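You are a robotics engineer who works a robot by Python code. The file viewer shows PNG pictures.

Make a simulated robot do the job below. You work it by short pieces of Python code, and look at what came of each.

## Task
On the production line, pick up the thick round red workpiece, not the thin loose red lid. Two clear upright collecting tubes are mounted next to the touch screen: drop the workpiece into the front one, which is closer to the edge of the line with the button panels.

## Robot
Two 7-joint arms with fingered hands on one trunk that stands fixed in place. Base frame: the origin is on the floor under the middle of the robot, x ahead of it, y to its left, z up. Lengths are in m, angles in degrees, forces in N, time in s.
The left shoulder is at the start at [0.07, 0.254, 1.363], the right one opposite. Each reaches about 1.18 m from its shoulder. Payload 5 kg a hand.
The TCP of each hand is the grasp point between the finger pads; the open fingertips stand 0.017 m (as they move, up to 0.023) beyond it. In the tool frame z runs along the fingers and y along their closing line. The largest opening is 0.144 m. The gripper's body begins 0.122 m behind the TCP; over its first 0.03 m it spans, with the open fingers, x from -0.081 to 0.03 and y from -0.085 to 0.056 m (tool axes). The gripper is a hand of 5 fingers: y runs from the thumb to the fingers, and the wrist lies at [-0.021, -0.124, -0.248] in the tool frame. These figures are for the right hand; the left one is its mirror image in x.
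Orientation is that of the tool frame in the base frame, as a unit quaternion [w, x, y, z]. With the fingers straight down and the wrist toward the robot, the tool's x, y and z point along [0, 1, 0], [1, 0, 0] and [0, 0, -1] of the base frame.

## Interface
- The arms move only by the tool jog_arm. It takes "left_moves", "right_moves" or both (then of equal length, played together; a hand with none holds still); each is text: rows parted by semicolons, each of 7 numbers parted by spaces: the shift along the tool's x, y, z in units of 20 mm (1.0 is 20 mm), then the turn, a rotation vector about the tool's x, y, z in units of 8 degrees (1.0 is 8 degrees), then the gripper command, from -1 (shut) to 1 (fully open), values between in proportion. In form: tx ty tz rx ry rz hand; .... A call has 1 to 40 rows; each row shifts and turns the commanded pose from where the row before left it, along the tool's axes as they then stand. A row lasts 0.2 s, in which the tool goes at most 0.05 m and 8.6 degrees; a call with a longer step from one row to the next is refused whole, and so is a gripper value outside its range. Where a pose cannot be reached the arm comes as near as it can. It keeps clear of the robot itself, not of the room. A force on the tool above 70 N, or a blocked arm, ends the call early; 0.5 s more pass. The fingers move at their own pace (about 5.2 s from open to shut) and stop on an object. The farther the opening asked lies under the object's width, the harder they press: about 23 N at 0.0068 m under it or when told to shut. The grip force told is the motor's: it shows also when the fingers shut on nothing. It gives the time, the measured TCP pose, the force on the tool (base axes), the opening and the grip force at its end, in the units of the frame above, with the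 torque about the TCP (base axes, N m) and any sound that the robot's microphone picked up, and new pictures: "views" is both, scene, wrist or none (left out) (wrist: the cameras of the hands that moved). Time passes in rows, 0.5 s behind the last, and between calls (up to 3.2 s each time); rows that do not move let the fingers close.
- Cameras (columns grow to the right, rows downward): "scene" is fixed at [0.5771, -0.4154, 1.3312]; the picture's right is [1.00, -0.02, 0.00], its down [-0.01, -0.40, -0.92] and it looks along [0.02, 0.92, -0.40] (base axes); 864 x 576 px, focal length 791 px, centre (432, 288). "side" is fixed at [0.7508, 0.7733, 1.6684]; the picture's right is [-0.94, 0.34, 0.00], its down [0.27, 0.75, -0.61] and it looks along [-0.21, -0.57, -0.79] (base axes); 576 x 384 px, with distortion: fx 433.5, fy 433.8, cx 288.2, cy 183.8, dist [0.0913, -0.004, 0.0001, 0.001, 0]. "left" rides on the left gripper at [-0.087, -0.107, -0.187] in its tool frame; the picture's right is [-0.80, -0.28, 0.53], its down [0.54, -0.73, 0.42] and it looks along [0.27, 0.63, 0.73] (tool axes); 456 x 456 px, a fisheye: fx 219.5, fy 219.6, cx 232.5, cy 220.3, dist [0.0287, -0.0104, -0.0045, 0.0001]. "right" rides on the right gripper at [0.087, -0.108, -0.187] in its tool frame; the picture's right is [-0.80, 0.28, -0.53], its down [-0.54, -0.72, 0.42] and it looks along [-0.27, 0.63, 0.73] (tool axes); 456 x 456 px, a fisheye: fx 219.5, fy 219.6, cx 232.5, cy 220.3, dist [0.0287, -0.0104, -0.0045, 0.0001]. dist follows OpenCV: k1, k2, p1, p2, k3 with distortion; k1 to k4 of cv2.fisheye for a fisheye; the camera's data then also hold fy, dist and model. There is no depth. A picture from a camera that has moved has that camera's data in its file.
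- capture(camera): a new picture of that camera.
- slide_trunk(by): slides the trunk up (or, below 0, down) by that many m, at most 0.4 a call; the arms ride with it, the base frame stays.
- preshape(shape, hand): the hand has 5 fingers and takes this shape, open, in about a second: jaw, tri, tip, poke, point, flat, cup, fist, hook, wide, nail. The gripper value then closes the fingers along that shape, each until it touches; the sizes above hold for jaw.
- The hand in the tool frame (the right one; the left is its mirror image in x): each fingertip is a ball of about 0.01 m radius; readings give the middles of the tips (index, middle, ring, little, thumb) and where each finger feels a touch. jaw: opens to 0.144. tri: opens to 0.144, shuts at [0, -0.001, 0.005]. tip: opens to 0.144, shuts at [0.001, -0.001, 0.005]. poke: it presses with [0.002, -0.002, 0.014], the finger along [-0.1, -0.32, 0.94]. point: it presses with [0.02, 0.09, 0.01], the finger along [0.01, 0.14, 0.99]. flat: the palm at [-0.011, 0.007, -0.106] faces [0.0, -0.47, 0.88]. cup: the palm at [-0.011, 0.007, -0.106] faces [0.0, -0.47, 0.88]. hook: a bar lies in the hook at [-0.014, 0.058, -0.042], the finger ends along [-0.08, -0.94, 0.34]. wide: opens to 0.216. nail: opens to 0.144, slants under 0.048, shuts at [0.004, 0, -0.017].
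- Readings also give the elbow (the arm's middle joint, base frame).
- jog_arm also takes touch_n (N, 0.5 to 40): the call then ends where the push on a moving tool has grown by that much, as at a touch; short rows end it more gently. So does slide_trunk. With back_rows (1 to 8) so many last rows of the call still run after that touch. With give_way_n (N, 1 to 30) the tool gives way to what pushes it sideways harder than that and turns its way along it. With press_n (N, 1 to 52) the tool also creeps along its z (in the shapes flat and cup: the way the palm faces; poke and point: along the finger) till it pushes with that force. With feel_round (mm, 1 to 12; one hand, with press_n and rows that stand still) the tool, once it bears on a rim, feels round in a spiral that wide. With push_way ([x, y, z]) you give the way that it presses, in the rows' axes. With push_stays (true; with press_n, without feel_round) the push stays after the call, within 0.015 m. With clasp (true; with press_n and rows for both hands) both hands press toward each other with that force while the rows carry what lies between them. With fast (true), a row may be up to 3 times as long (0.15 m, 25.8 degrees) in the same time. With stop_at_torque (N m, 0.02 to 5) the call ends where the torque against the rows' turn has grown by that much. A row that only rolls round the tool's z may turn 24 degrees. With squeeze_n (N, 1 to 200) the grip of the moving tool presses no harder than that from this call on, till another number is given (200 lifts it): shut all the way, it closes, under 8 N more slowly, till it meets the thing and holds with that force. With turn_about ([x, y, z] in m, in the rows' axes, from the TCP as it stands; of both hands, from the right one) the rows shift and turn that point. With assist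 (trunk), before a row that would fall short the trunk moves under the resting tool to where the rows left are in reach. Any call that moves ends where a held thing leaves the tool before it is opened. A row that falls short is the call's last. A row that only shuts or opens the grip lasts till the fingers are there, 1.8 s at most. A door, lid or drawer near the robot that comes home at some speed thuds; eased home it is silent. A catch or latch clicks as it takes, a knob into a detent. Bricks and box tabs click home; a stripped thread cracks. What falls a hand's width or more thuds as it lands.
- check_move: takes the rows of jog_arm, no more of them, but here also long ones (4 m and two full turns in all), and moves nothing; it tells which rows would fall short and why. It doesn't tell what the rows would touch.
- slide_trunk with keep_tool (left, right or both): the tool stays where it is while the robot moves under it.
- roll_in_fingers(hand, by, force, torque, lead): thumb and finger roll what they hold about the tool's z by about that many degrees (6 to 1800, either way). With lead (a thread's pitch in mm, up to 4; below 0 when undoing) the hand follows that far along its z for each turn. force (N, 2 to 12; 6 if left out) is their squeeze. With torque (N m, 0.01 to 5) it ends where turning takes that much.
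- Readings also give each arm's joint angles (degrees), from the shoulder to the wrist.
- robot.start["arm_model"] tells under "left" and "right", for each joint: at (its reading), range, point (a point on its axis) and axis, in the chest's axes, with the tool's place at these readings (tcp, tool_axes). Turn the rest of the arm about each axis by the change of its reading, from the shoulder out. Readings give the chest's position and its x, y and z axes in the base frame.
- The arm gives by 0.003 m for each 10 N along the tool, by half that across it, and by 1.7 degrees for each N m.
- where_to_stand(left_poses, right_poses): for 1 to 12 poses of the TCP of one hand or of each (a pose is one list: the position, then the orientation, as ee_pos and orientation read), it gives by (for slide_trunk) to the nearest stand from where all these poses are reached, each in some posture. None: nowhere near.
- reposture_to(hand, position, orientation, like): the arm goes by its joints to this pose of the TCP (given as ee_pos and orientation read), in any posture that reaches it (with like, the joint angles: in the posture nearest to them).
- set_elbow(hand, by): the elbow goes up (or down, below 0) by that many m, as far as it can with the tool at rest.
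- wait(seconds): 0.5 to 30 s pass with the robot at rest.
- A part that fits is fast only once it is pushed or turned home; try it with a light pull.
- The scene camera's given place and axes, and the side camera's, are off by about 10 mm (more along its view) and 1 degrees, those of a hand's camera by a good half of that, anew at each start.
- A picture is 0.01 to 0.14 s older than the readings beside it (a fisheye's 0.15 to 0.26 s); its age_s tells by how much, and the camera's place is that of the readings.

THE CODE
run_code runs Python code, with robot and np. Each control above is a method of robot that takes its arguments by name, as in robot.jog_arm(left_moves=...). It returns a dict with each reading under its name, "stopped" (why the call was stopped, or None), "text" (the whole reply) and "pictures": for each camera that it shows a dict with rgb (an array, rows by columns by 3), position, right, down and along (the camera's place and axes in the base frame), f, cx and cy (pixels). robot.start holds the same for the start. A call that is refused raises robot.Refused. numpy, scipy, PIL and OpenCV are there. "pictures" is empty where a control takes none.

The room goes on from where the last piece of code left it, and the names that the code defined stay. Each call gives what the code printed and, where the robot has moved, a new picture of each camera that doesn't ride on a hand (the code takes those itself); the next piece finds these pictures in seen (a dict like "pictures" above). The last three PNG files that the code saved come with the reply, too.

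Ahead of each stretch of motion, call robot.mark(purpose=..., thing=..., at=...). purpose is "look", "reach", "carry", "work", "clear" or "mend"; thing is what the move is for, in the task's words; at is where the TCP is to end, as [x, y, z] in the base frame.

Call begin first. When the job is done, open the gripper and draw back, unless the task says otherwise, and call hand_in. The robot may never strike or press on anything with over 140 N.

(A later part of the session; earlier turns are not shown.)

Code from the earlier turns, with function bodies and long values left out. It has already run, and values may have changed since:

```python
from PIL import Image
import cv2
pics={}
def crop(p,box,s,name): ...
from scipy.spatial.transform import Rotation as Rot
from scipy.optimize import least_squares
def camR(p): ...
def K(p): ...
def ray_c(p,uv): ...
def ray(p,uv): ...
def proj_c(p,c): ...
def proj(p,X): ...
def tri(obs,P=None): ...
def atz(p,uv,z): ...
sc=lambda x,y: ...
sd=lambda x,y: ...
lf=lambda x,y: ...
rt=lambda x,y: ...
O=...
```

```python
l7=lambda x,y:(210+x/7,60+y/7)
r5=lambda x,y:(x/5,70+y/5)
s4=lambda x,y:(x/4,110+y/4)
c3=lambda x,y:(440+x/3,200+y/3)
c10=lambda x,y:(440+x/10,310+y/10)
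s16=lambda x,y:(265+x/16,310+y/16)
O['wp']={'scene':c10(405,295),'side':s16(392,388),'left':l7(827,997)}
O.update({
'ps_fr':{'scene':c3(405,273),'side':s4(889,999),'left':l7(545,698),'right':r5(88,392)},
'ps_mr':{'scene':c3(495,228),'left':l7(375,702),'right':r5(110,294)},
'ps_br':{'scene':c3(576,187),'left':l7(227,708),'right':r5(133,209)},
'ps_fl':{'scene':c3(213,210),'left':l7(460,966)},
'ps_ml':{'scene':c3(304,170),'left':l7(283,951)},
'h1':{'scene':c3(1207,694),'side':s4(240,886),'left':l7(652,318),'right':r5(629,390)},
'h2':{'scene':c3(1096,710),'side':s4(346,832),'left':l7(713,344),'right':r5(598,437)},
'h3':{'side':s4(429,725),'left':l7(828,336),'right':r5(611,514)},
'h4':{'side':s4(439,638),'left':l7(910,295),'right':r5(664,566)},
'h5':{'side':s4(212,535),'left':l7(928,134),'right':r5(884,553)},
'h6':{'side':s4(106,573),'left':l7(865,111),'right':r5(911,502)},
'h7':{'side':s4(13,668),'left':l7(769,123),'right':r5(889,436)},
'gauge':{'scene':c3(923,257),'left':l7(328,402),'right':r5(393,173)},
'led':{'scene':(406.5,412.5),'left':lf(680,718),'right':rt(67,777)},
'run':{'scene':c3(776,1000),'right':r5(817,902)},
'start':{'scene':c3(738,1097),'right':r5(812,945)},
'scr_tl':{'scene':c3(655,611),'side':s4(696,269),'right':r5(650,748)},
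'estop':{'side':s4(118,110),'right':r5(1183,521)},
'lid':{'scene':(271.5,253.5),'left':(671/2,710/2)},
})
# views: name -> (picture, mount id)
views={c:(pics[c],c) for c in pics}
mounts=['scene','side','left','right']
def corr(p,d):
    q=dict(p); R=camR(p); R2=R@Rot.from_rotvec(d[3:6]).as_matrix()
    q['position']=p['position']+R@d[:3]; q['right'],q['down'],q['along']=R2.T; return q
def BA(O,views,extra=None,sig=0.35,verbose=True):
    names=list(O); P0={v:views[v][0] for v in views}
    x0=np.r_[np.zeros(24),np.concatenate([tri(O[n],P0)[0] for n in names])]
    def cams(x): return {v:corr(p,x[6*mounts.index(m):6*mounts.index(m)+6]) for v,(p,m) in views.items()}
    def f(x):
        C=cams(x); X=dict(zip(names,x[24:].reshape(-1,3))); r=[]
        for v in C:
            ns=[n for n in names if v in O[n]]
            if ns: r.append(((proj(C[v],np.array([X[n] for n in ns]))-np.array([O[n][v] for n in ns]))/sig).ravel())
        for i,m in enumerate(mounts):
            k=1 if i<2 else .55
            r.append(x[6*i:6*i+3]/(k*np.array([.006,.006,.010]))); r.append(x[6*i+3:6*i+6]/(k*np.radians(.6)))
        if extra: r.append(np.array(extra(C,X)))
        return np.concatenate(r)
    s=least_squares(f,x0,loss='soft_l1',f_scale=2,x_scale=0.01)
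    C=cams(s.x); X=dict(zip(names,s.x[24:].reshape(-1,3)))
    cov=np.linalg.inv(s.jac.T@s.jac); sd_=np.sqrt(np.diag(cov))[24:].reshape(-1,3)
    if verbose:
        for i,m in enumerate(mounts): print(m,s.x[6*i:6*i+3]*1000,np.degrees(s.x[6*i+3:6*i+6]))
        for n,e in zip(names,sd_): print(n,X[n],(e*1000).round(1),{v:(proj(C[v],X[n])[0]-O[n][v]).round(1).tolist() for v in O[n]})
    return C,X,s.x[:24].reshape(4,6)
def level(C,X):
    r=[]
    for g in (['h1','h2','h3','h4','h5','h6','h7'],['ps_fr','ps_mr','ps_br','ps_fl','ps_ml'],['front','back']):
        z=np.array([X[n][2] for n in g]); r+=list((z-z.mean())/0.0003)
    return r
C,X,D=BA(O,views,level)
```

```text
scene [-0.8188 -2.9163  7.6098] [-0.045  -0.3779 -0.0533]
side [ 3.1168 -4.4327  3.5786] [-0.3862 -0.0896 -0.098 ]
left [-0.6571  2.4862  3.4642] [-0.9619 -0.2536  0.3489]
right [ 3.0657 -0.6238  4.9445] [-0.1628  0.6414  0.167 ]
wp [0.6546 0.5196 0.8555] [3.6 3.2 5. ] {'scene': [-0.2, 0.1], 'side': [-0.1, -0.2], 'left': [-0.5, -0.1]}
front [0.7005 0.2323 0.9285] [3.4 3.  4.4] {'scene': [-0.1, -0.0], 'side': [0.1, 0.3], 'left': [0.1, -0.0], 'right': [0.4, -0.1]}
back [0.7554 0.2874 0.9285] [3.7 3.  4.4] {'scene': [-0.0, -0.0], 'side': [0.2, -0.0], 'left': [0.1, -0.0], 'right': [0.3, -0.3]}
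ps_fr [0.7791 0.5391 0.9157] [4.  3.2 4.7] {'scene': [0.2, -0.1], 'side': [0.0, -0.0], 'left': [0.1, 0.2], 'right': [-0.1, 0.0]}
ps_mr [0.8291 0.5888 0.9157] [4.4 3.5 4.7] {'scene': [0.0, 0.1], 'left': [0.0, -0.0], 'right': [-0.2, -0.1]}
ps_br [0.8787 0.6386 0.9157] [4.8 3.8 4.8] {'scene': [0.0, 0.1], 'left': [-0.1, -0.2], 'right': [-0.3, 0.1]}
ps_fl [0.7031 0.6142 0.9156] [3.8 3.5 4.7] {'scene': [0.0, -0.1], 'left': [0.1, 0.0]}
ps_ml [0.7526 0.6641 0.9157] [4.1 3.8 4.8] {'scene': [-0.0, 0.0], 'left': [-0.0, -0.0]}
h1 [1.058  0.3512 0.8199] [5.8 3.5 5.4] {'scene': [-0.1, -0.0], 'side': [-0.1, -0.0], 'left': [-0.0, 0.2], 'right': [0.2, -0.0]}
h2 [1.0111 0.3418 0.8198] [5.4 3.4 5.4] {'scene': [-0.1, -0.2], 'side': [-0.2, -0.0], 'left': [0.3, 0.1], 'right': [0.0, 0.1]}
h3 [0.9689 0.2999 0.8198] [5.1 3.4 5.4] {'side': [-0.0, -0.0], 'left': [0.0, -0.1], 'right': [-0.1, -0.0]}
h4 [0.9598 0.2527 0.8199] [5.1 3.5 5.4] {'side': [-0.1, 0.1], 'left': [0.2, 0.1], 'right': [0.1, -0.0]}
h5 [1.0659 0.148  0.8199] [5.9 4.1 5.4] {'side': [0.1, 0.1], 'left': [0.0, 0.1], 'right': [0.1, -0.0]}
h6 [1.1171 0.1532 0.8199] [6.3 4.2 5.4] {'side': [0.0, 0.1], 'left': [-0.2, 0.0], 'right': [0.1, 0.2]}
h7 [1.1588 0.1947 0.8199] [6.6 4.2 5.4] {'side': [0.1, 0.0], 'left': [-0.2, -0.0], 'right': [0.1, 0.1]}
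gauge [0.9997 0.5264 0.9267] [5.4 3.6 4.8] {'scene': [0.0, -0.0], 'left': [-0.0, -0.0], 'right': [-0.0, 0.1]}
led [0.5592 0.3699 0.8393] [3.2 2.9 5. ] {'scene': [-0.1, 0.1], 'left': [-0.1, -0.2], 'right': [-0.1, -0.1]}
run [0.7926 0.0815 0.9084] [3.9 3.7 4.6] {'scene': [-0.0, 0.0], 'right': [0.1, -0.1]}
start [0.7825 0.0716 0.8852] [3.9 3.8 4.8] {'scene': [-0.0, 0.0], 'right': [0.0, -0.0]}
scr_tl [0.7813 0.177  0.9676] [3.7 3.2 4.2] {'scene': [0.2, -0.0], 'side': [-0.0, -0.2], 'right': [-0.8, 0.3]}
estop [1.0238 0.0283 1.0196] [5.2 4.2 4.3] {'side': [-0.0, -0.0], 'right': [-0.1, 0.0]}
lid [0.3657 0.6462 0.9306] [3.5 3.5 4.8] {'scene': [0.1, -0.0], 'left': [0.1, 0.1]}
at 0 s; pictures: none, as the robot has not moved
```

```python
U=np.array([1,-1,0])/2**.5; V=np.array([1,1,0])/2**.5; Z=np.array([0,0,1.])
LB=np.array([U,V,Z])
W=X['wp']
for n,o in {'end_near':{'scene':c10(405,432),'side':s16(328,178),'left':l7(897,953)},'end_far':{'scene':c10(628,316),'side':s16(152,492),'left':l7(778,945)}}.items():
    x,e=tri(o,C); print(n,LB@(x-W)*1000,e)
def onplane(p,uv,n,pt):
    o,d=ray(p,uv); return o+d*((pt-o)@n)/(d@n)
for v in (-0.022,-0.025):
  for uv in [(388,488),(260,410),(178,365),(110,290),(0,125),(412,655),(175,525)]:
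    print(v,uv,LB@(onplane(C['scene'],c10(*uv),V,W+v*V)-W)*1000)
def circle(c,r,ax,n=60):
    a=np.cross(ax,V);a/=np.linalg.norm(a);b=np.cross(ax,a);t=np.linspace(0,2*np.pi,n)
    return c+r*(np.outer(np.cos(t),a)+np.outer(np.sin(t),b))
def overlay(p,box,s,curves,name,gain=1):
    im=Image.fromarray(np.clip(p['rgb']*float(gain),0,255).astype(np.uint8)).crop(box); im=np.array(im.resize((im.width*s,im.height*s),Image.BICUBIC))
    for cv,col in curves:
        q=(proj(p,cv)-box[:2])*s
        for a in q: cv2.circle(im,(int(round(a[0])),int(round(a[1]))),2,col,-1)
    Image.fromarray(im).save(name)
tl=np.radians(8); ax=Z*np.cos(tl)+U*np.sin(tl)
cv=[(circle(W,0.0175,ax),(0,255,0)),(circle(W-0.025*ax,0.0175,ax),(255,255,0))]
overlay(C['scene'],(450,320,515,385),15,cv,'a.png',1.3)
overlay(C['side'],(270,315,315,355),22,cv,'b.png')
overlay(C['left'],(310,187,348,225),25,cv,'c.png',1.3)
```

```text
end_near [ 19.0632 -20.6487  -4.5602] [0.0008, 0.0017, 0.002]
end_far [20.1095 21.5524 -3.9114] [0.0004, 0.0003, 0.0004]
-0.022 (388, 488) [ 16.8312 -22.     -13.6685]
-0.022 (260, 410) [ -5.3581 -22.     -10.469 ]
-0.022 (178, 365) [-19.8592 -22.      -9.1087]
-0.022 (110, 290) [-32.1303 -22.      -2.3822]
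-0.022 (0, 125) [-52.2602 -22.      15.1062]
-0.022 (412, 655) [ 21.5993 -22.     -36.4306]
-0.022 (175, 525) [-20.0363 -22.     -33.1111]
-0.025 (388, 488) [ 19.3722 -25.     -11.5382]
-0.025 (260, 410) [ -2.7204 -25.      -8.3526]
-0.025 (178, 365) [-17.1584 -25.      -6.9983]
-0.025 (110, 290) [-29.376  -25.      -0.3011]
-0.025 (0, 125) [-49.4182 -25.      17.1112]
-0.025 (412, 655) [ 24.1195 -25.     -34.2012]
-0.025 (175, 525) [-17.3347 -25.     -30.8961]
at 0 s; pictures: a.png, b.png, c.png
```

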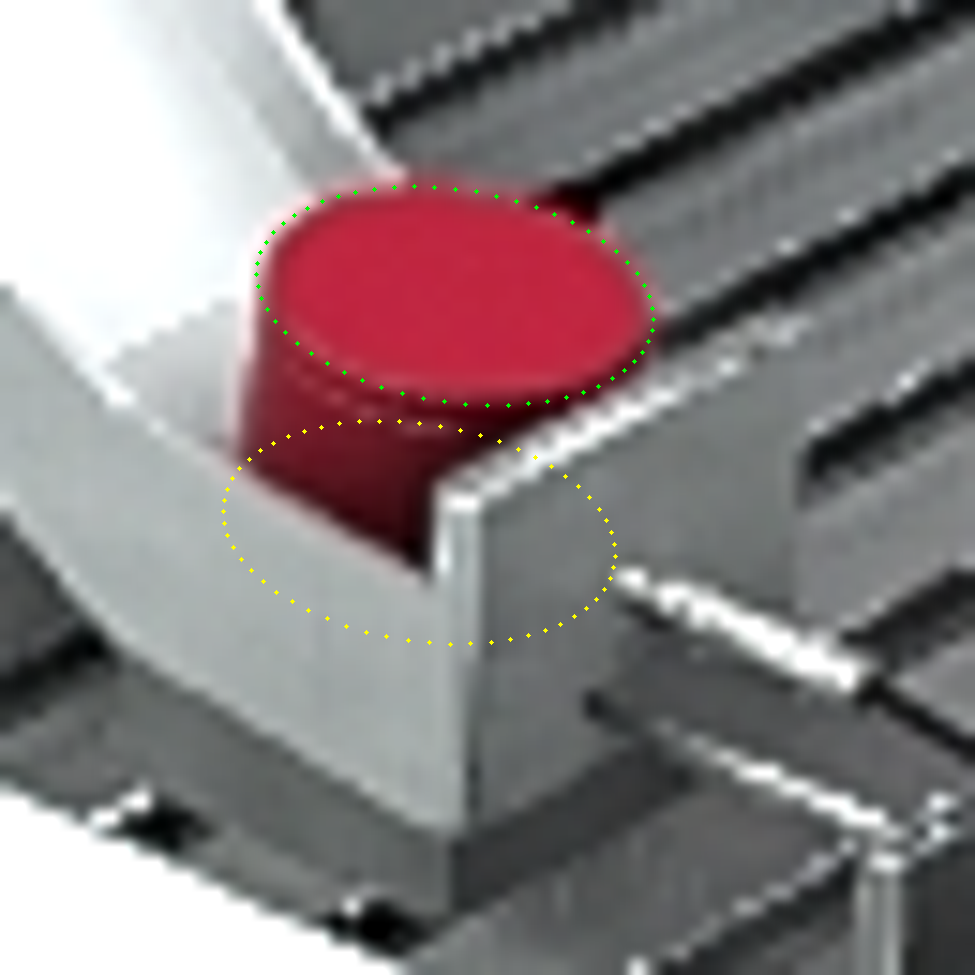

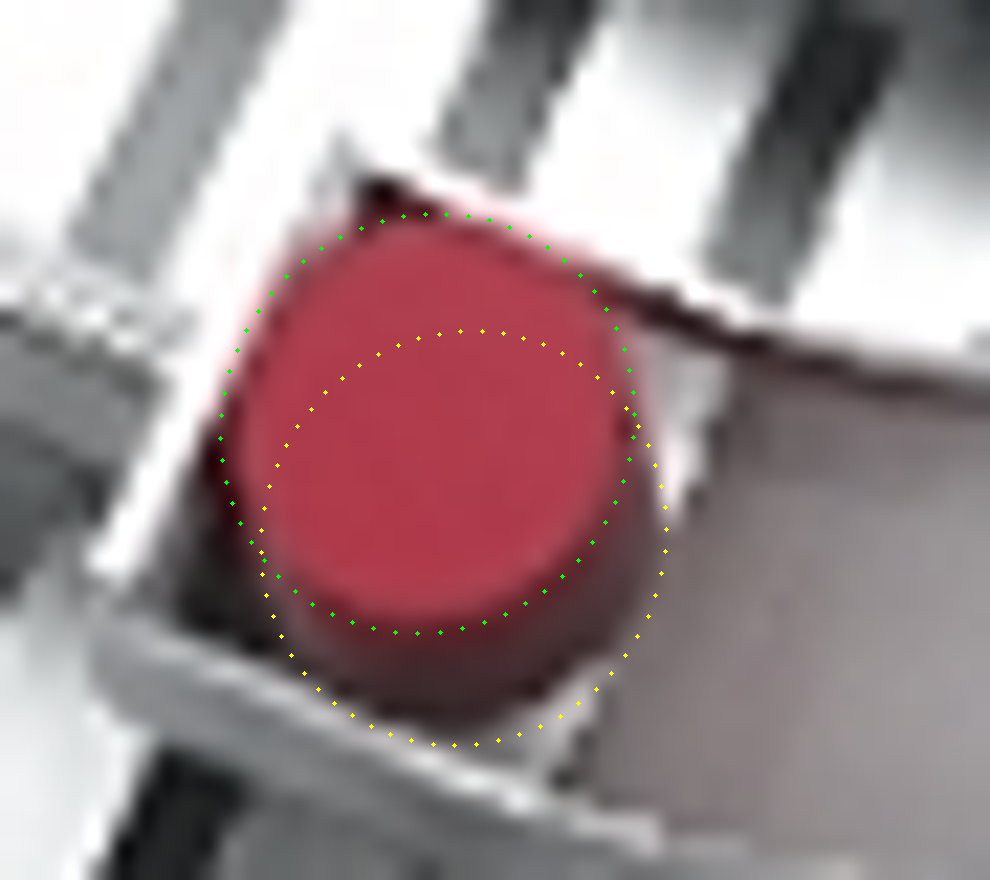

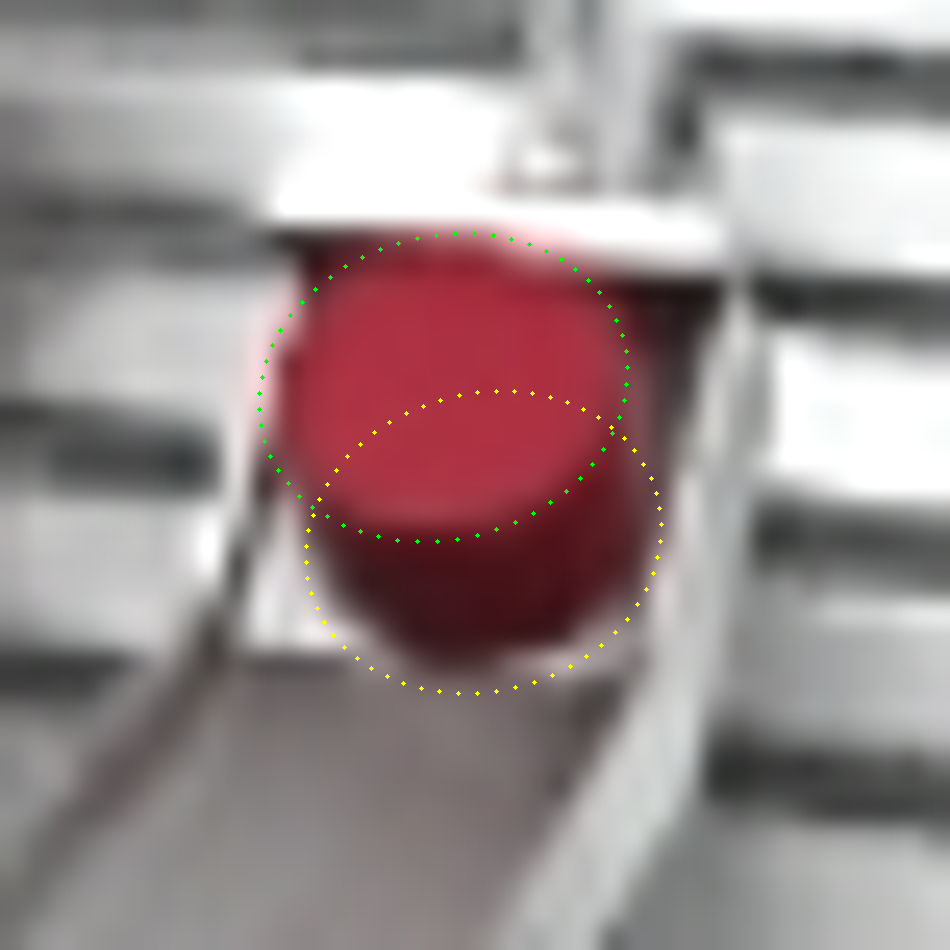

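```python
def Rq(q): return Rot.from_quat([q[1],q[2],q[3],q[0]]).as_matrix()
def qR(R): q=Rot.from_matrix(R).as_quat(); return [q[3],q[0],q[1],q[2]]
def Rtool(yaw,tilt=0):
    y=np.array([np.cos(np.radians(yaw)),np.sin(np.radians(yaw)),0]); z=-Z; x=np.cross(y,z)
    return np.array([x,y,z]).T@Rot.from_euler('y',tilt,degrees=True).as_matrix()
Rg=Rtool(45,8); print(Rg, -ax)
def rows(p0,R0,poses,g):
    out=[];p,R=np.array(p0),R0
    for i,(q,S) in enumerate(poses):
        t=R.T@(q-p)/0.02; r=np.degrees(Rot.from_matrix(R.T@S).as_rotvec())/8
        gi=g[i] if hasattr(g,'__len__') else g
        out.append(' '.join(f'{a:.5f}' for a in [*t,*r,gi])); p,R=q,S
    return '; '.join(out)
st=robot.start
p0=np.array(st['left_ee_pos']);R0=Rq(st['left_orientation'])
T=X['front']
r=robot.check_move(left_moves=rows(p0,R0,[(W+0.06*ax,Rg),(W+0.003*ax,Rg),(W+0.13*ax,Rg),(T+[0,0,0.06],Rtool(0)),(T+[0,0,0.018],Rtool(0))],0))
print(r['text'])
AM=st['arm_model']['left']
def fk(q,rd=st,side='left'):
    AM=st['arm_model'][side]
    R=np.eye(3);t=np.zeros(3);pts=[]
    for a,a0,pt,axx in zip(q,AM['at'],AM['point'],AM['axis']):
        pt=np.array(pt);pts.append(R@pt+t)
        Ri=Rot.from_rotvec(np.radians(a-a0)*np.array(axx)/np.linalg.norm(axx)).as_matrix()
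        t=t+R@(pt-Ri@pt);R=R@Ri
    Cx=np.array(rd['chest axes']).T;c=np.array(rd['chest position'])
    return c+Cx@(R@np.array(AM['tcp'])+t),Cx@R@np.array(AM['tool_axes']).T,np.array([c+Cx@p for p in pts])
q0=np.array(st['left_joint angles']);print(fk(q0))
def ik(q,p,R):
    lo,hi=np.array(AM['range']).T
    def f(x):
        a,B,_=fk(x); return np.r_[(a-p)*1000,np.degrees(Rot.from_matrix(B.T@R).as_rotvec())*5,(x-q)*0.05]
    return least_squares(f,np.clip(q,lo+.1,hi-.1),bounds=(lo,hi)).x
def interp(p0,R0,p1,R1,s): return p0+(p1-p0)*s,R0@Rot.from_rotvec(Rot.from_matrix(R0.T@R1).as_rotvec()*s).as_matrix()
q=q0
for a,b in [((p0,R0),(W,Rg)),((W,Rg),(T+[0,0,0.02],Rtool(0)))]:
  for s in np.linspace(0.1,1,10):
    q=ik(q,*interp(*a,*b,s)); pts=fk(q)[2]
    print(q.round(0),pts[3],pts[5])
```

```text
[[-0.7002  0.7071 -0.0984]
 [ 0.7002  0.7071  0.0984]
 [ 0.1392  0.     -0.9903]] [-0.0984  0.0984 -0.9903]
every row is in reach
left fingertips at the last pose, as now bent (base frame): [[0.781, 0.223, 0.943], [0.782, 0.248, 0.942], [0.783, 0.271, 0.948], [0.78, 0.293, 0.974], [0.617, 0.231, 0.945]]
(array([0.4977, 0.6639, 1.1266]), array([[ 0.001 ,  1.    ,  0.0021],
       [ 1.    , -0.0009,  0.0024],
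       [ 0.0024,  0.0021, -1.    ]]), array([[0.0693, 0.1709, 1.3633],
       [0.0693, 0.2529, 1.3634],
       [0.0522, 0.3646, 1.28  ],
       [0.0396, 0.6409, 1.1009],
       [0.1523, 0.6767, 1.1807],
       [0.3729, 0.6847, 1.3745],
       [0.406 , 0.6848, 1.3307]]))
[-11.  52.  42. 118.  59. -91.   4.] [0.0433 0.6359 1.0933] [0.3947 0.6606 1.3457]
[-10.  51.  36. 120.  53. -90.  10.] [0.0472 0.6295 1.0842] [0.4111 0.6328 1.3196]
[ -9.  50.  31. 121.  46. -89.  16.] [0.0547 0.6225 1.0745] [0.4284 0.6053 1.2933]
[ -7.  49.  25. 121.  39. -89.  22.] [0.0659 0.6137 1.0632] [0.4468 0.5779 1.2669]
[ -4.  47.  18. 120.  32. -89.  27.] [0.0801 0.602  1.0498] [0.4661 0.5508 1.2402]
[ -1.  45.  13. 119.  25. -90.  32.] [0.0965 0.587  1.0349] [0.4864 0.524  1.2134]
[  2.  42.   7. 117.  19. -92.  36.] [0.114  0.569  1.0194] [0.5076 0.4977 1.1864]
[  4.  39.   3. 114.  12. -93.  41.] [0.1321 0.5487 1.0045] [0.5296 0.472  1.1592]
[  7.  36.  -2. 111.   6. -94.  45.] [0.1505 0.5267 0.9909] [0.5525 0.4468 1.1318]
[ 10.  33.  -5. 107.   1. -94.  48.] [0.1693 0.5033 0.9792] [0.5762 0.4222 1.1042]
[ 10.  32.  -7. 109.   2. -94.  47.] [0.1724 0.5006 0.9783] [0.5722 0.4033 1.1143]
[ 11.  32.  -8. 111.   4. -94.  45.] [0.177  0.4975 0.9775] [0.569  0.385  1.1242]
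[ 11.  32.  -9. 112.   5. -94.  43.] [0.1829 0.4937 0.9769] [0.5666 0.3673 1.1339]
[ 12.  31. -11. 114.   7. -94.  41.] [0.1902 0.4894 0.9764] [0.565  0.3501 1.1434]
[ 14.  31. -12. 115.   9. -94.  39.] [0.1986 0.4844 0.9761] [0.5645 0.3334 1.1528]
[ 15.  30. -14. 116.  10. -93.  37.] [0.2082 0.4786 0.976 ] [0.5648 0.317  1.1619]
[ 16.  29. -15. 116.  12. -93.  34.] [0.2188 0.4721 0.9762] [0.5661 0.3009 1.1709]
[ 18.  28. -17. 117.  14. -93.  32.] [0.2303 0.4647 0.9767] [0.5685 0.285  1.1797]
[ 20.  27. -18. 117.  16. -92.  30.] [0.2426 0.4565 0.9776] [0.5719 0.2693 1.1883]
[ 21.  26. -20. 117.  18. -92.  28.] [0.2555 0.4475 0.979 ] [0.5762 0.2536 1.1967]
at 0 s; pictures: scene, side
```

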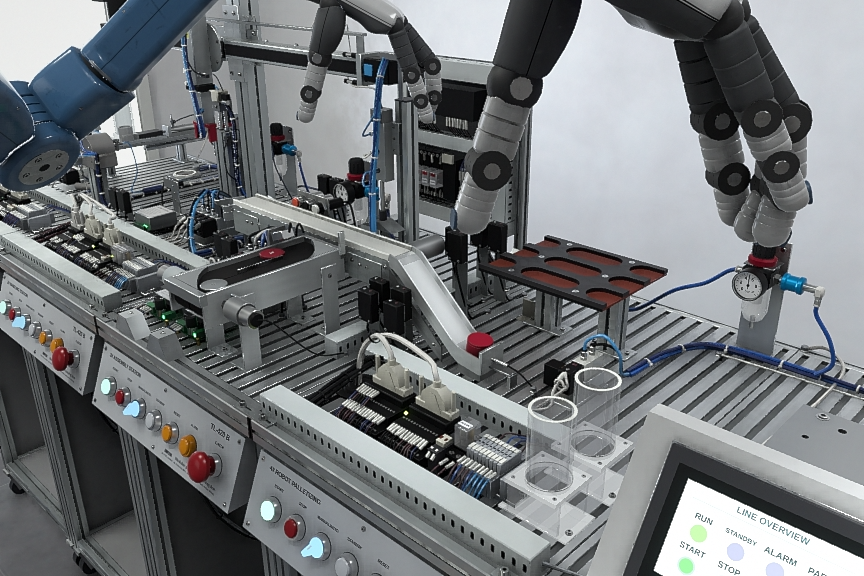

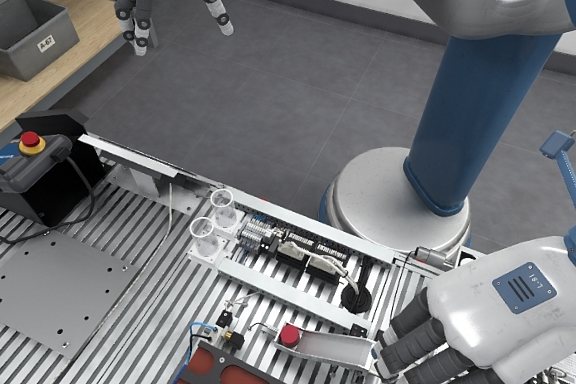

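```python
print('belt corner',tri({'scene':(205,296),'left':(435,339)},C))
def ease(n): 
    t=np.linspace(0,1,n+1)[1:]; return 0.5*t+0.5*(3*t*t-2*t**3)
robot.mark(purpose='reach',thing='thick round red workpiece',at=[float(a) for a in (W+0.003*ax).round(4)])
r=robot.preshape(shape='tip',hand='left'); print(r['text'])
cp,cR=np.array(r['left_ee_pos']),Rq(r['left_orientation'])
p1=W+0.11*ax
poses=[interp(cp,cR,p1,Rg,s) for s in ease(10)]
g=[1-(1+0.15)*min(1,(i+1)/3) for i in range(10)]
r=robot.jog_arm(left_moves=rows(cp,cR,poses,g),views='wrist'); print(r['text'])
cp,cR=p1,Rg
r1=robot.capture(camera='left'); pics['L1']=r1['pictures']['left']; print(r1['text'])
crop(pics['L1'],(0,0,456,456),2,'a.png')
```

```text
belt corner (array([0.3059, 0.4968, 0.9321]), [0.0025, 0.0025])
clock: 0.9
left_ee_pos: [0.504, 0.6676, 1.1223]
left_orientation: [-0.001, 0.706, 0.708, 0.0]
left_force: [1.2, -0.6, 0.3]
left_moment: [0.03, 0.0, -0.02]
left_opening: 0.1398
left_grip_force: 0.1
left_shape: tip
left_fingertips: [[-0.0002, 0.0757, 0.0065], [0.0129, -0.005, -0.0597], [0.0367, -0.0111, -0.0738], [0.0515, -0.0128, -0.0796], [0.0, -0.0828, 0.0033]]
left_joint angles: [-11.5, 52.8, 47.2, 117.4, 65.5, -94.2, -1.6]
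left_elbow: [0.0402, 0.6423, 1.1041]
right_ee_pos: [0.6859, 0.0438, 1.1841]
right_orientation: [-0.001, 0.707, 0.707, -0.001]
right_force: [0.5, -0.4, -0.4]
right_moment: [-0.01, -0.02, 0.0]
right_opening: 0.1439
right_grip_force: 0.1
right_shape: jaw
right_fingertips: [[0.0085, 0.0817, 0.0048], [-0.0158, 0.0817, 0.0063], [-0.0388, 0.083, -0.0002], [-0.0612, 0.0799, -0.0258], [-0.0007, -0.0825, 0.0029]]
right_joint angles: [99.4, 23.9, -91.2, 112.0, -118.2, 88.1, -91.2]
right_elbow: [0.5046, -0.4129, 1.4387]
trunk travel left (down, up): [-0.461, 0.479]
chest position: [0.0052, 0.0026, 1.363]
chest axes: [[1.0, 0.0, -0.0043], [0.0, 1.0, -0.0025], [0.0043, 0.0025, 1.0]]
clock: 4.0
left_ee_pos: [0.6657, 0.5088, 0.9658]
left_orientation: [-0.064, 0.382, 0.922, 0.024]
left_force: [1.4, 0.2, 0.4]
left_moment: [-0.04, 0.0, 0.01]
left_opening: 0.0613
left_grip_force: 0.0
left_shape: tip
left_fingertips: [[-0.0004, 0.0414, 0.0048], [0.0123, -0.0052, -0.0674], [0.0359, -0.0096, -0.0783], [0.0522, -0.0107, -0.0878], [0.0003, -0.0413, 0.0039]]
left_joint angles: [18.9, 42.9, -11.7, 113.5, 12.0, -106.3, 54.6]
left_elbow: [0.2156, 0.5669, 1.0464]
right_ee_pos: [0.6865, 0.043, 1.1826]
right_orientation: [-0.001, 0.707, 0.707, -0.001]
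right_force: [0.1, -0.5, 0.2]
right_moment: [0.0, 0.0, 0.0]
right_opening: 0.1439
right_grip_force: 0.0
right_shape: jaw
right_fingertips: [[0.0085, 0.0817, 0.0048], [-0.0158, 0.0817, 0.0063], [-0.0388, 0.083, -0.0002], [-0.0612, 0.0799, -0.0258], [-0.0007, -0.0825, 0.0029]]
right_joint angles: [99.5, 23.9, -91.2, 112.2, -118.1, 88.2, -91.0]
right_elbow: [0.5046, -0.4129, 1.4387]
left joints allow a turn about the tool's z of: [240.0, -20.0]
trunk travel left (down, up): [-0.461, 0.479]
chest position: [0.0075, 0.0019, 1.3628]
chest axes: [[1.0, -0.0001, -0.0054], [0.0001, 1.0, -0.0017], [0.0054, 0.0017, 1.0]]
taken
at 4 s; pictures: scene, side, a.png
```

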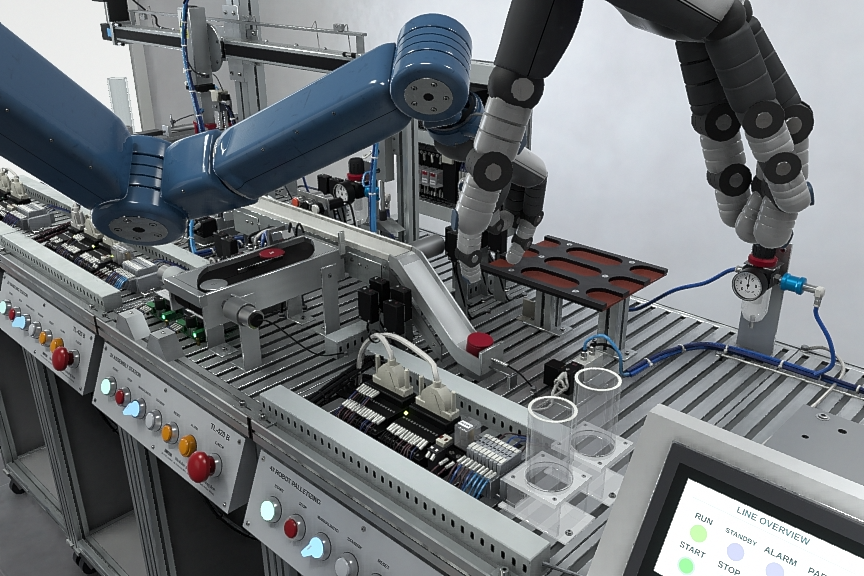

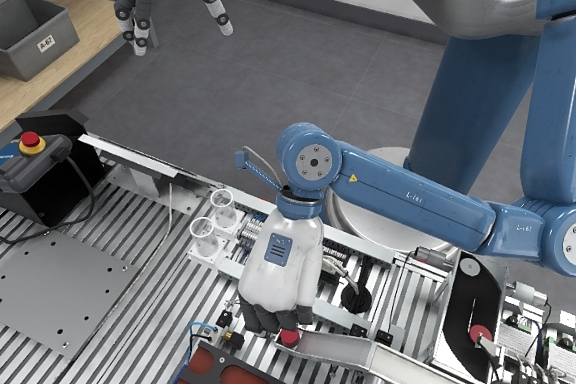

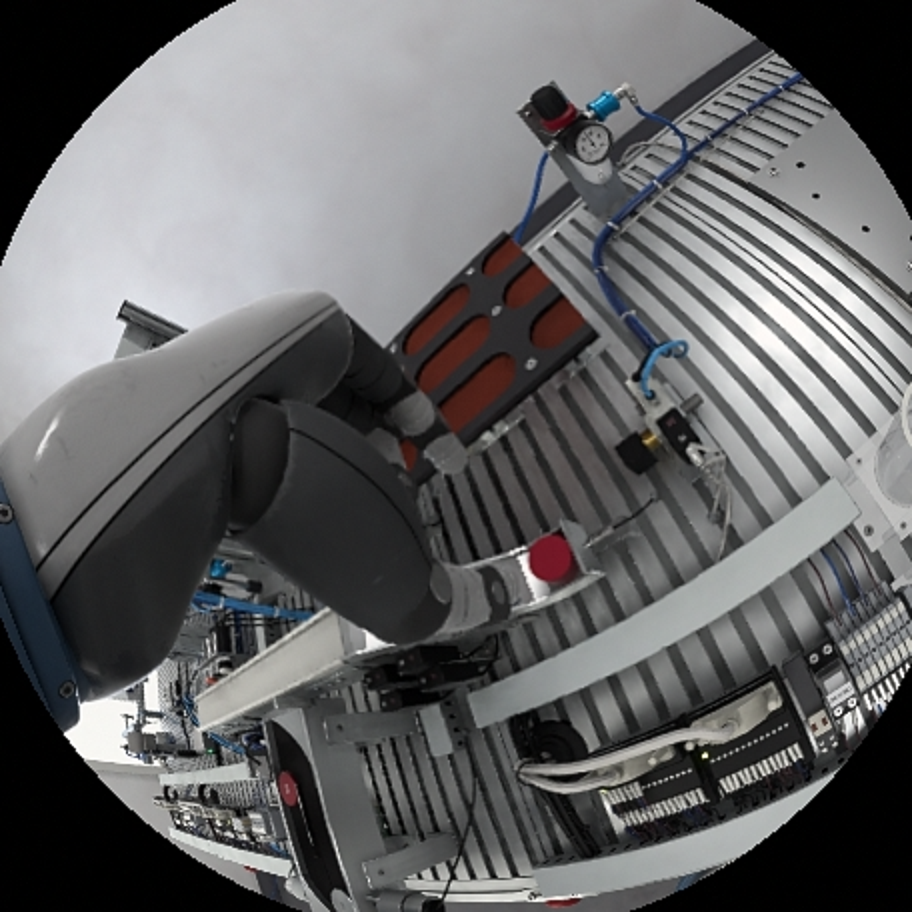

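```python
rd1=r
pics['sc1']=seen['scene'];pics['sd1']=seen['side']
crop(pics['L1'],(200,200,320,320),9,'a.png')
crop(pics['L1'],(220,40,456,200),5,'b.png')
crop(pics['L1'],(300,180,456,410),5,'c.png')
q=corr(pics['L1'],D[2])
for n in X: print(n,proj(q,X[n])[0].round(1))
qq=np.array(rd1['left_joint angles'])
for s in (0.08,0.05,0.02,0):
    qq=ik(qq,W+s*ax,Rg);print(qq.round(0),fk(qq)[2][3:6].round(3).tolist())
```

```text
wp [274.8 279.7]
front [513.  277.9]
back [472.7 209.3]
ps_fr [265.4 182.5]
ps_mr [248.2 155.4]
ps_br [235.1 135.7]
ps_fl [213.3 227.8]
ps_ml [203.8 197.7]
h1 [400.6  82. ]
h2 [408.4  97.4]
h3 [433.1 113.8]
h4 [457.9 119. ]
h5 [485.2  84. ]
h6 [474.9  68. ]
h7 [454.   55.3]
gauge [296.4  71.7]
led [353.1 378.5]
run [560.6 204.8]
start [559.2 220.5]
scr_tl [550.7 178. ]
estop [513.3  39. ]
lid [144.1 395.7]
[  17.   42.  -13.  111.   11. -102.   55.] [[0.204, 0.563, 1.038], [0.339, 0.529, 1.07], [0.584, 0.414, 1.183]]
[ 15.  42. -13. 110.   9. -99.  56.] [[0.191, 0.561, 1.031], [0.328, 0.529, 1.055], [0.581, 0.417, 1.154]]
[ 13.  42. -13. 108.   8. -96.  57.] [[0.18, 0.558, 1.025], [0.318, 0.528, 1.04], [0.578, 0.42, 1.124]]
[ 11.  41. -13. 107.   8. -94.  58.] [[0.173, 0.556, 1.021], [0.312, 0.527, 1.031], [0.576, 0.422, 1.104]]
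at 4 s; pictures: a.png, b.png, c.png
```

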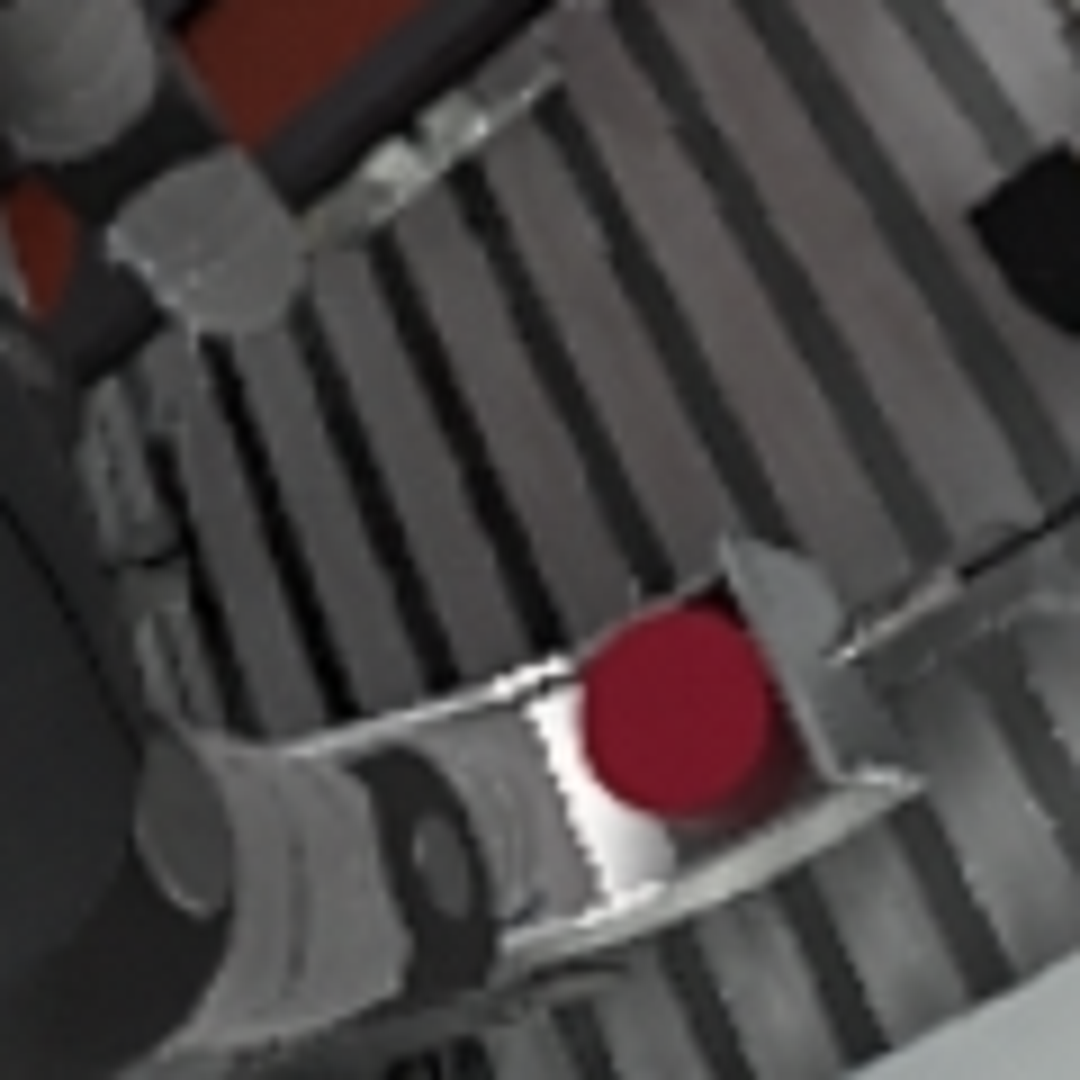

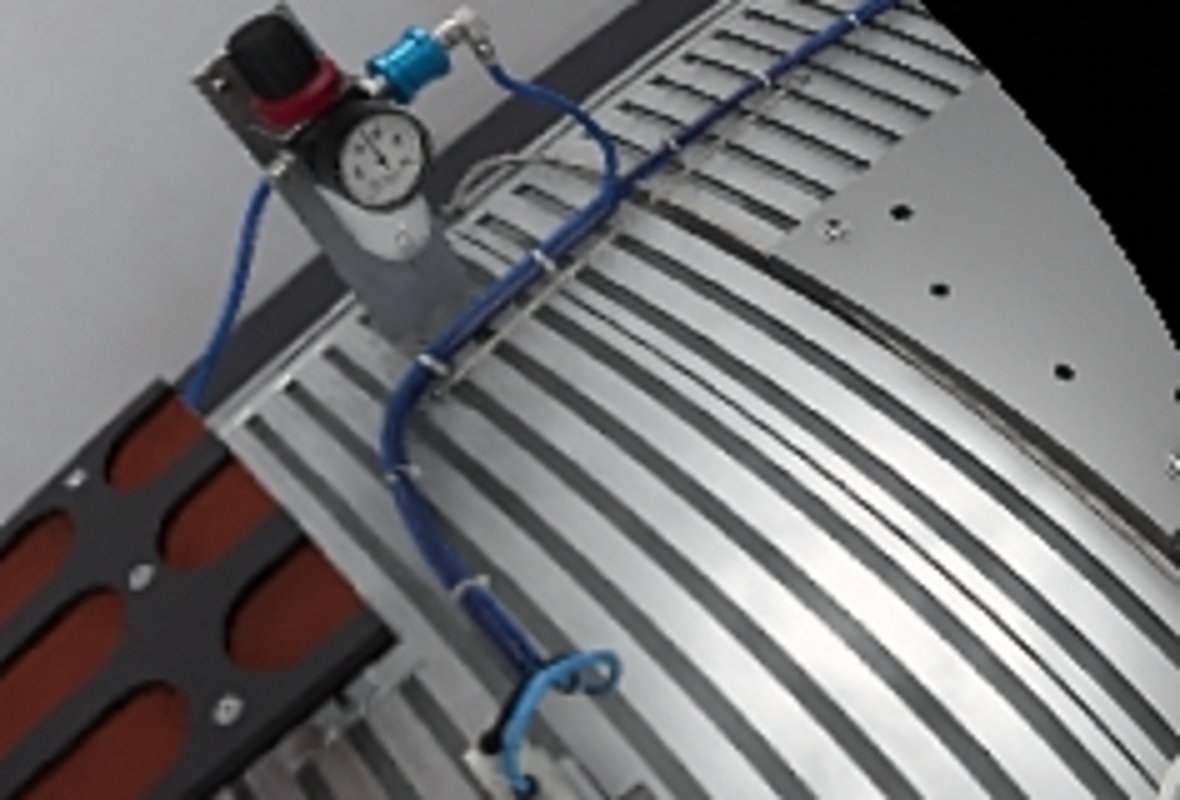

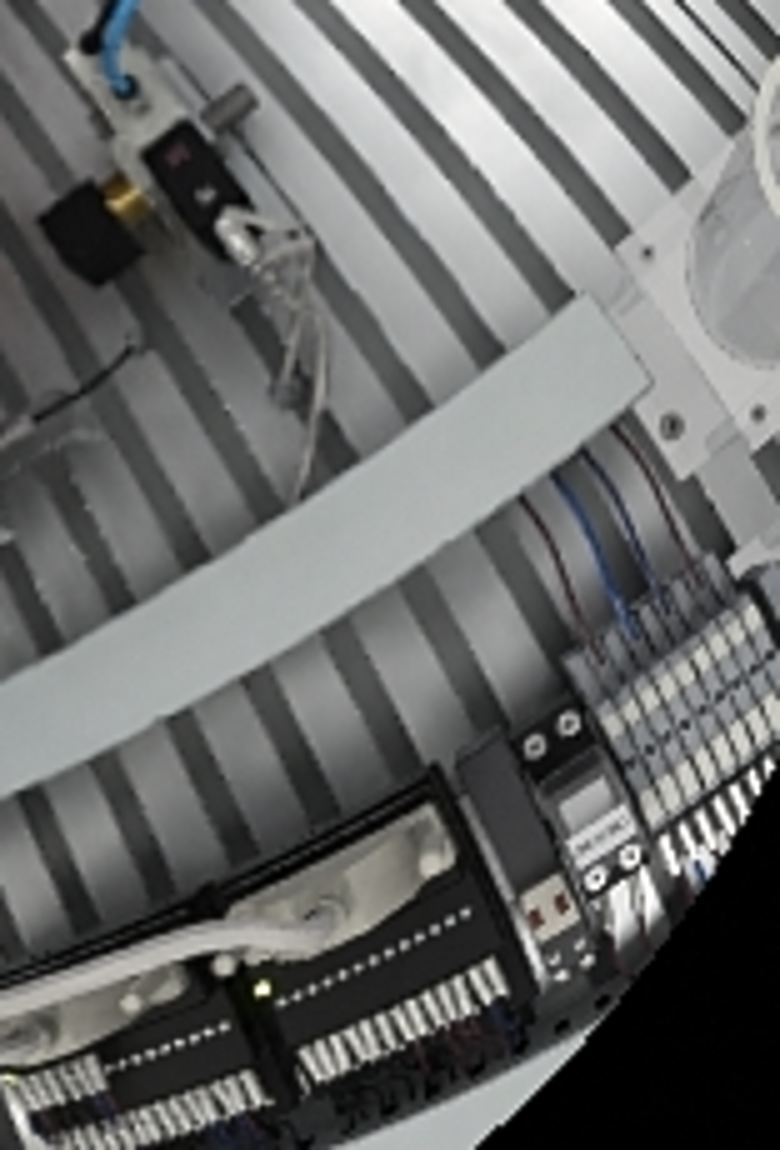

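```python
b5=lambda x,y:(220+x/5,40+y/5)
views['L1']=(pics['L1'],'left')
for n,uv in {'wp':(200+675/9,200+712/9),'ps_fr':b5(227,710),'ps_mr':b5(141,577),'ps_br':b5(77,479),'h1':b5(902,212),'h2':b5(939,290),'h3':b5(1064,372),'gauge':b5(381,160),'led':(300+262/5,180+989/5),'lid':(144,394.7)}.items(): O[n]['L1']=uv
C,X,D=BA(O,views,level)
def ball(p,c,r=0.01):
    d=c-p['position'];d/=np.linalg.norm(d);return circle(c,r,d,30)
def tips(rd,side='left'): return np.array(rd[side+'_ee_pos'])+np.array(rd[side+'_fingertips'])@Rq(rd[side+'_orientation']).T
tp=tips(rd1)
q=corr(pics['sc1'],D[0]); overlay(q,(440,190,560,310),8,[(ball(q,tp[i]),(0,255,0)) for i in (0,4)]+[(ball(q,tips(rd1,'right')[4]),(0,255,0))],'a.png',1.3)
q=C['L1']; overlay(q,(200,200,320,320),8,[(ball(q,tp[i]),(0,255,0)) for i in (0,4)]+[(circle(X['wp'],0.017,ax),(255,255,0))],'b.png',1.5)
q=C['scene']; overlay(q,(285,70,455,135),7,[(ball(q,t),(0,255,0)) for t in tips(st)],'c.png',1.3)
```

```text
scene [-0.5237 -3.0122  5.8727] [-0.107  -0.4704  0.0304]
side [ 3.2721 -3.6903  2.1502] [-0.3622 -0.0381 -0.2122]
left [-1.0506  3.7959  2.8283] [-1.0978 -0.1903  0.2856]
right [ 3.1106 -0.5557  4.8518] [-0.2286  0.5835  0.0731]
wp [0.6534 0.5202 0.8536] [1.1 1.3 2.9] {'scene': [-0.1, 0.3], 'side': [-0.2, -0.3], 'left': [-0.4, -0.1], 'L1': [-0.2, -0.0]}
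front [0.6998 0.2324 0.9271] [1.6 2.  2.8] {'scene': [-0.1, 0.0], 'side': [0.2, 0.3], 'left': [0.1, 0.1], 'right': [0.4, -0.2]}
back [0.7547 0.2876 0.927 ] [1.5 1.8 2.8] {'scene': [-0.0, -0.0], 'side': [0.3, -0.0], 'left': [0.1, -0.0], 'right': [0.3, -0.3]}
ps_fr [0.7784 0.5401 0.9138] [1.  1.1 2.9] {'scene': [0.3, -0.0], 'side': [0.0, 0.0], 'left': [0.1, 0.2], 'right': [-0.1, -0.0], 'L1': [0.0, 0.3]}
ps_mr [0.8283 0.5901 0.9137] [1.  1.1 2.9] {'scene': [-0.0, 0.0], 'left': [0.0, -0.1], 'right': [-0.2, -0.1], 'L1': [0.1, -0.1]}
ps_br [0.8779 0.6397 0.9137] [1.1 1.1 2.9] {'scene': [0.0, 0.1], 'left': [-0.0, -0.3], 'right': [-0.3, 0.1], 'L1': [-0.1, -0.1]}
ps_fl [0.7019 0.6154 0.9138] [1.1 1.2 2.9] {'scene': [0.0, -0.0], 'left': [0.1, 0.1]}
ps_ml [0.7515 0.6654 0.9138] [1.1 1.2 2.9] {'scene': [-0.0, 0.0], 'left': [-0.0, -0.0]}
h1 [1.058  0.3518 0.8173] [1.9 1.8 3. ] {'scene': [-0.0, 0.0], 'side': [-0.0, -0.0], 'left': [0.0, 0.1], 'right': [0.2, -0.0], 'L1': [-0.1, 0.0]}
h2 [1.011  0.3426 0.8172] [1.7 1.8 3. ] {'scene': [-0.1, -0.2], 'side': [-0.2, 0.1], 'left': [0.3, 0.1], 'right': [0.0, 0.1], 'L1': [0.1, -0.1]}
h3 [0.9687 0.3002 0.8173] [1.8 1.9 3.1] {'side': [0.0, -0.0], 'left': [0.1, -0.1], 'right': [-0.0, 0.0], 'L1': [-0.1, -0.1]}
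h4 [0.9598 0.2529 0.8173] [1.9 2.1 3.1] {'side': [-0.1, 0.1], 'left': [0.3, 0.2], 'right': [0.1, 0.0]}
h5 [1.0662 0.1482 0.8173] [2.4 2.5 3.1] {'side': [0.0, 0.1], 'left': [0.0, 0.1], 'right': [0.1, -0.0]}
h6 [1.1175 0.1535 0.8173] [2.5 2.6 3.1] {'side': [0.0, 0.1], 'left': [-0.1, 0.0], 'right': [0.1, 0.2]}
h7 [1.1592 0.1952 0.8173] [2.6 2.5 3.1] {'side': [0.1, 0.0], 'left': [-0.2, -0.0], 'right': [0.1, 0.0]}
gauge [0.9997 0.5279 0.9244] [1.5 1.5 2.9] {'scene': [0.0, -0.1], 'left': [-0.1, -0.0], 'right': [-0.0, 0.1], 'L1': [0.1, 0.1]}
led [0.5576 0.3702 0.8379] [1.5 1.7 2.9] {'scene': [-0.2, 0.0], 'left': [-0.1, -0.1], 'right': [-0.1, -0.0], 'L1': [0.1, -0.1]}
run [0.7922 0.0812 0.9069] [2.  2.5 2.9] {'scene': [-0.0, 0.0], 'right': [0.1, -0.1]}
start [0.7821 0.0713 0.8836] [2.1 2.6 2.9] {'scene': [-0.0, 0.0], 'right': [0.0, -0.0]}
scr_tl [0.7809 0.1771 0.9662] [1.8 2.1 2.8] {'scene': [0.2, -0.0], 'side': [0.0, -0.2], 'right': [-0.8, 0.3]}
estop [1.0244 0.0283 1.0178] [2.6 2.8 3.1] {'side': [-0.0, -0.1], 'right': [-0.1, 0.0]}
lid [0.3636 0.6471 0.9296] [1.7 1.5 3. ] {'scene': [0.1, -0.0], 'left': [-0.1, 0.0], 'L1': [0.1, 0.2]}
at 4 s; pictures: a.png, b.png, c.png
```

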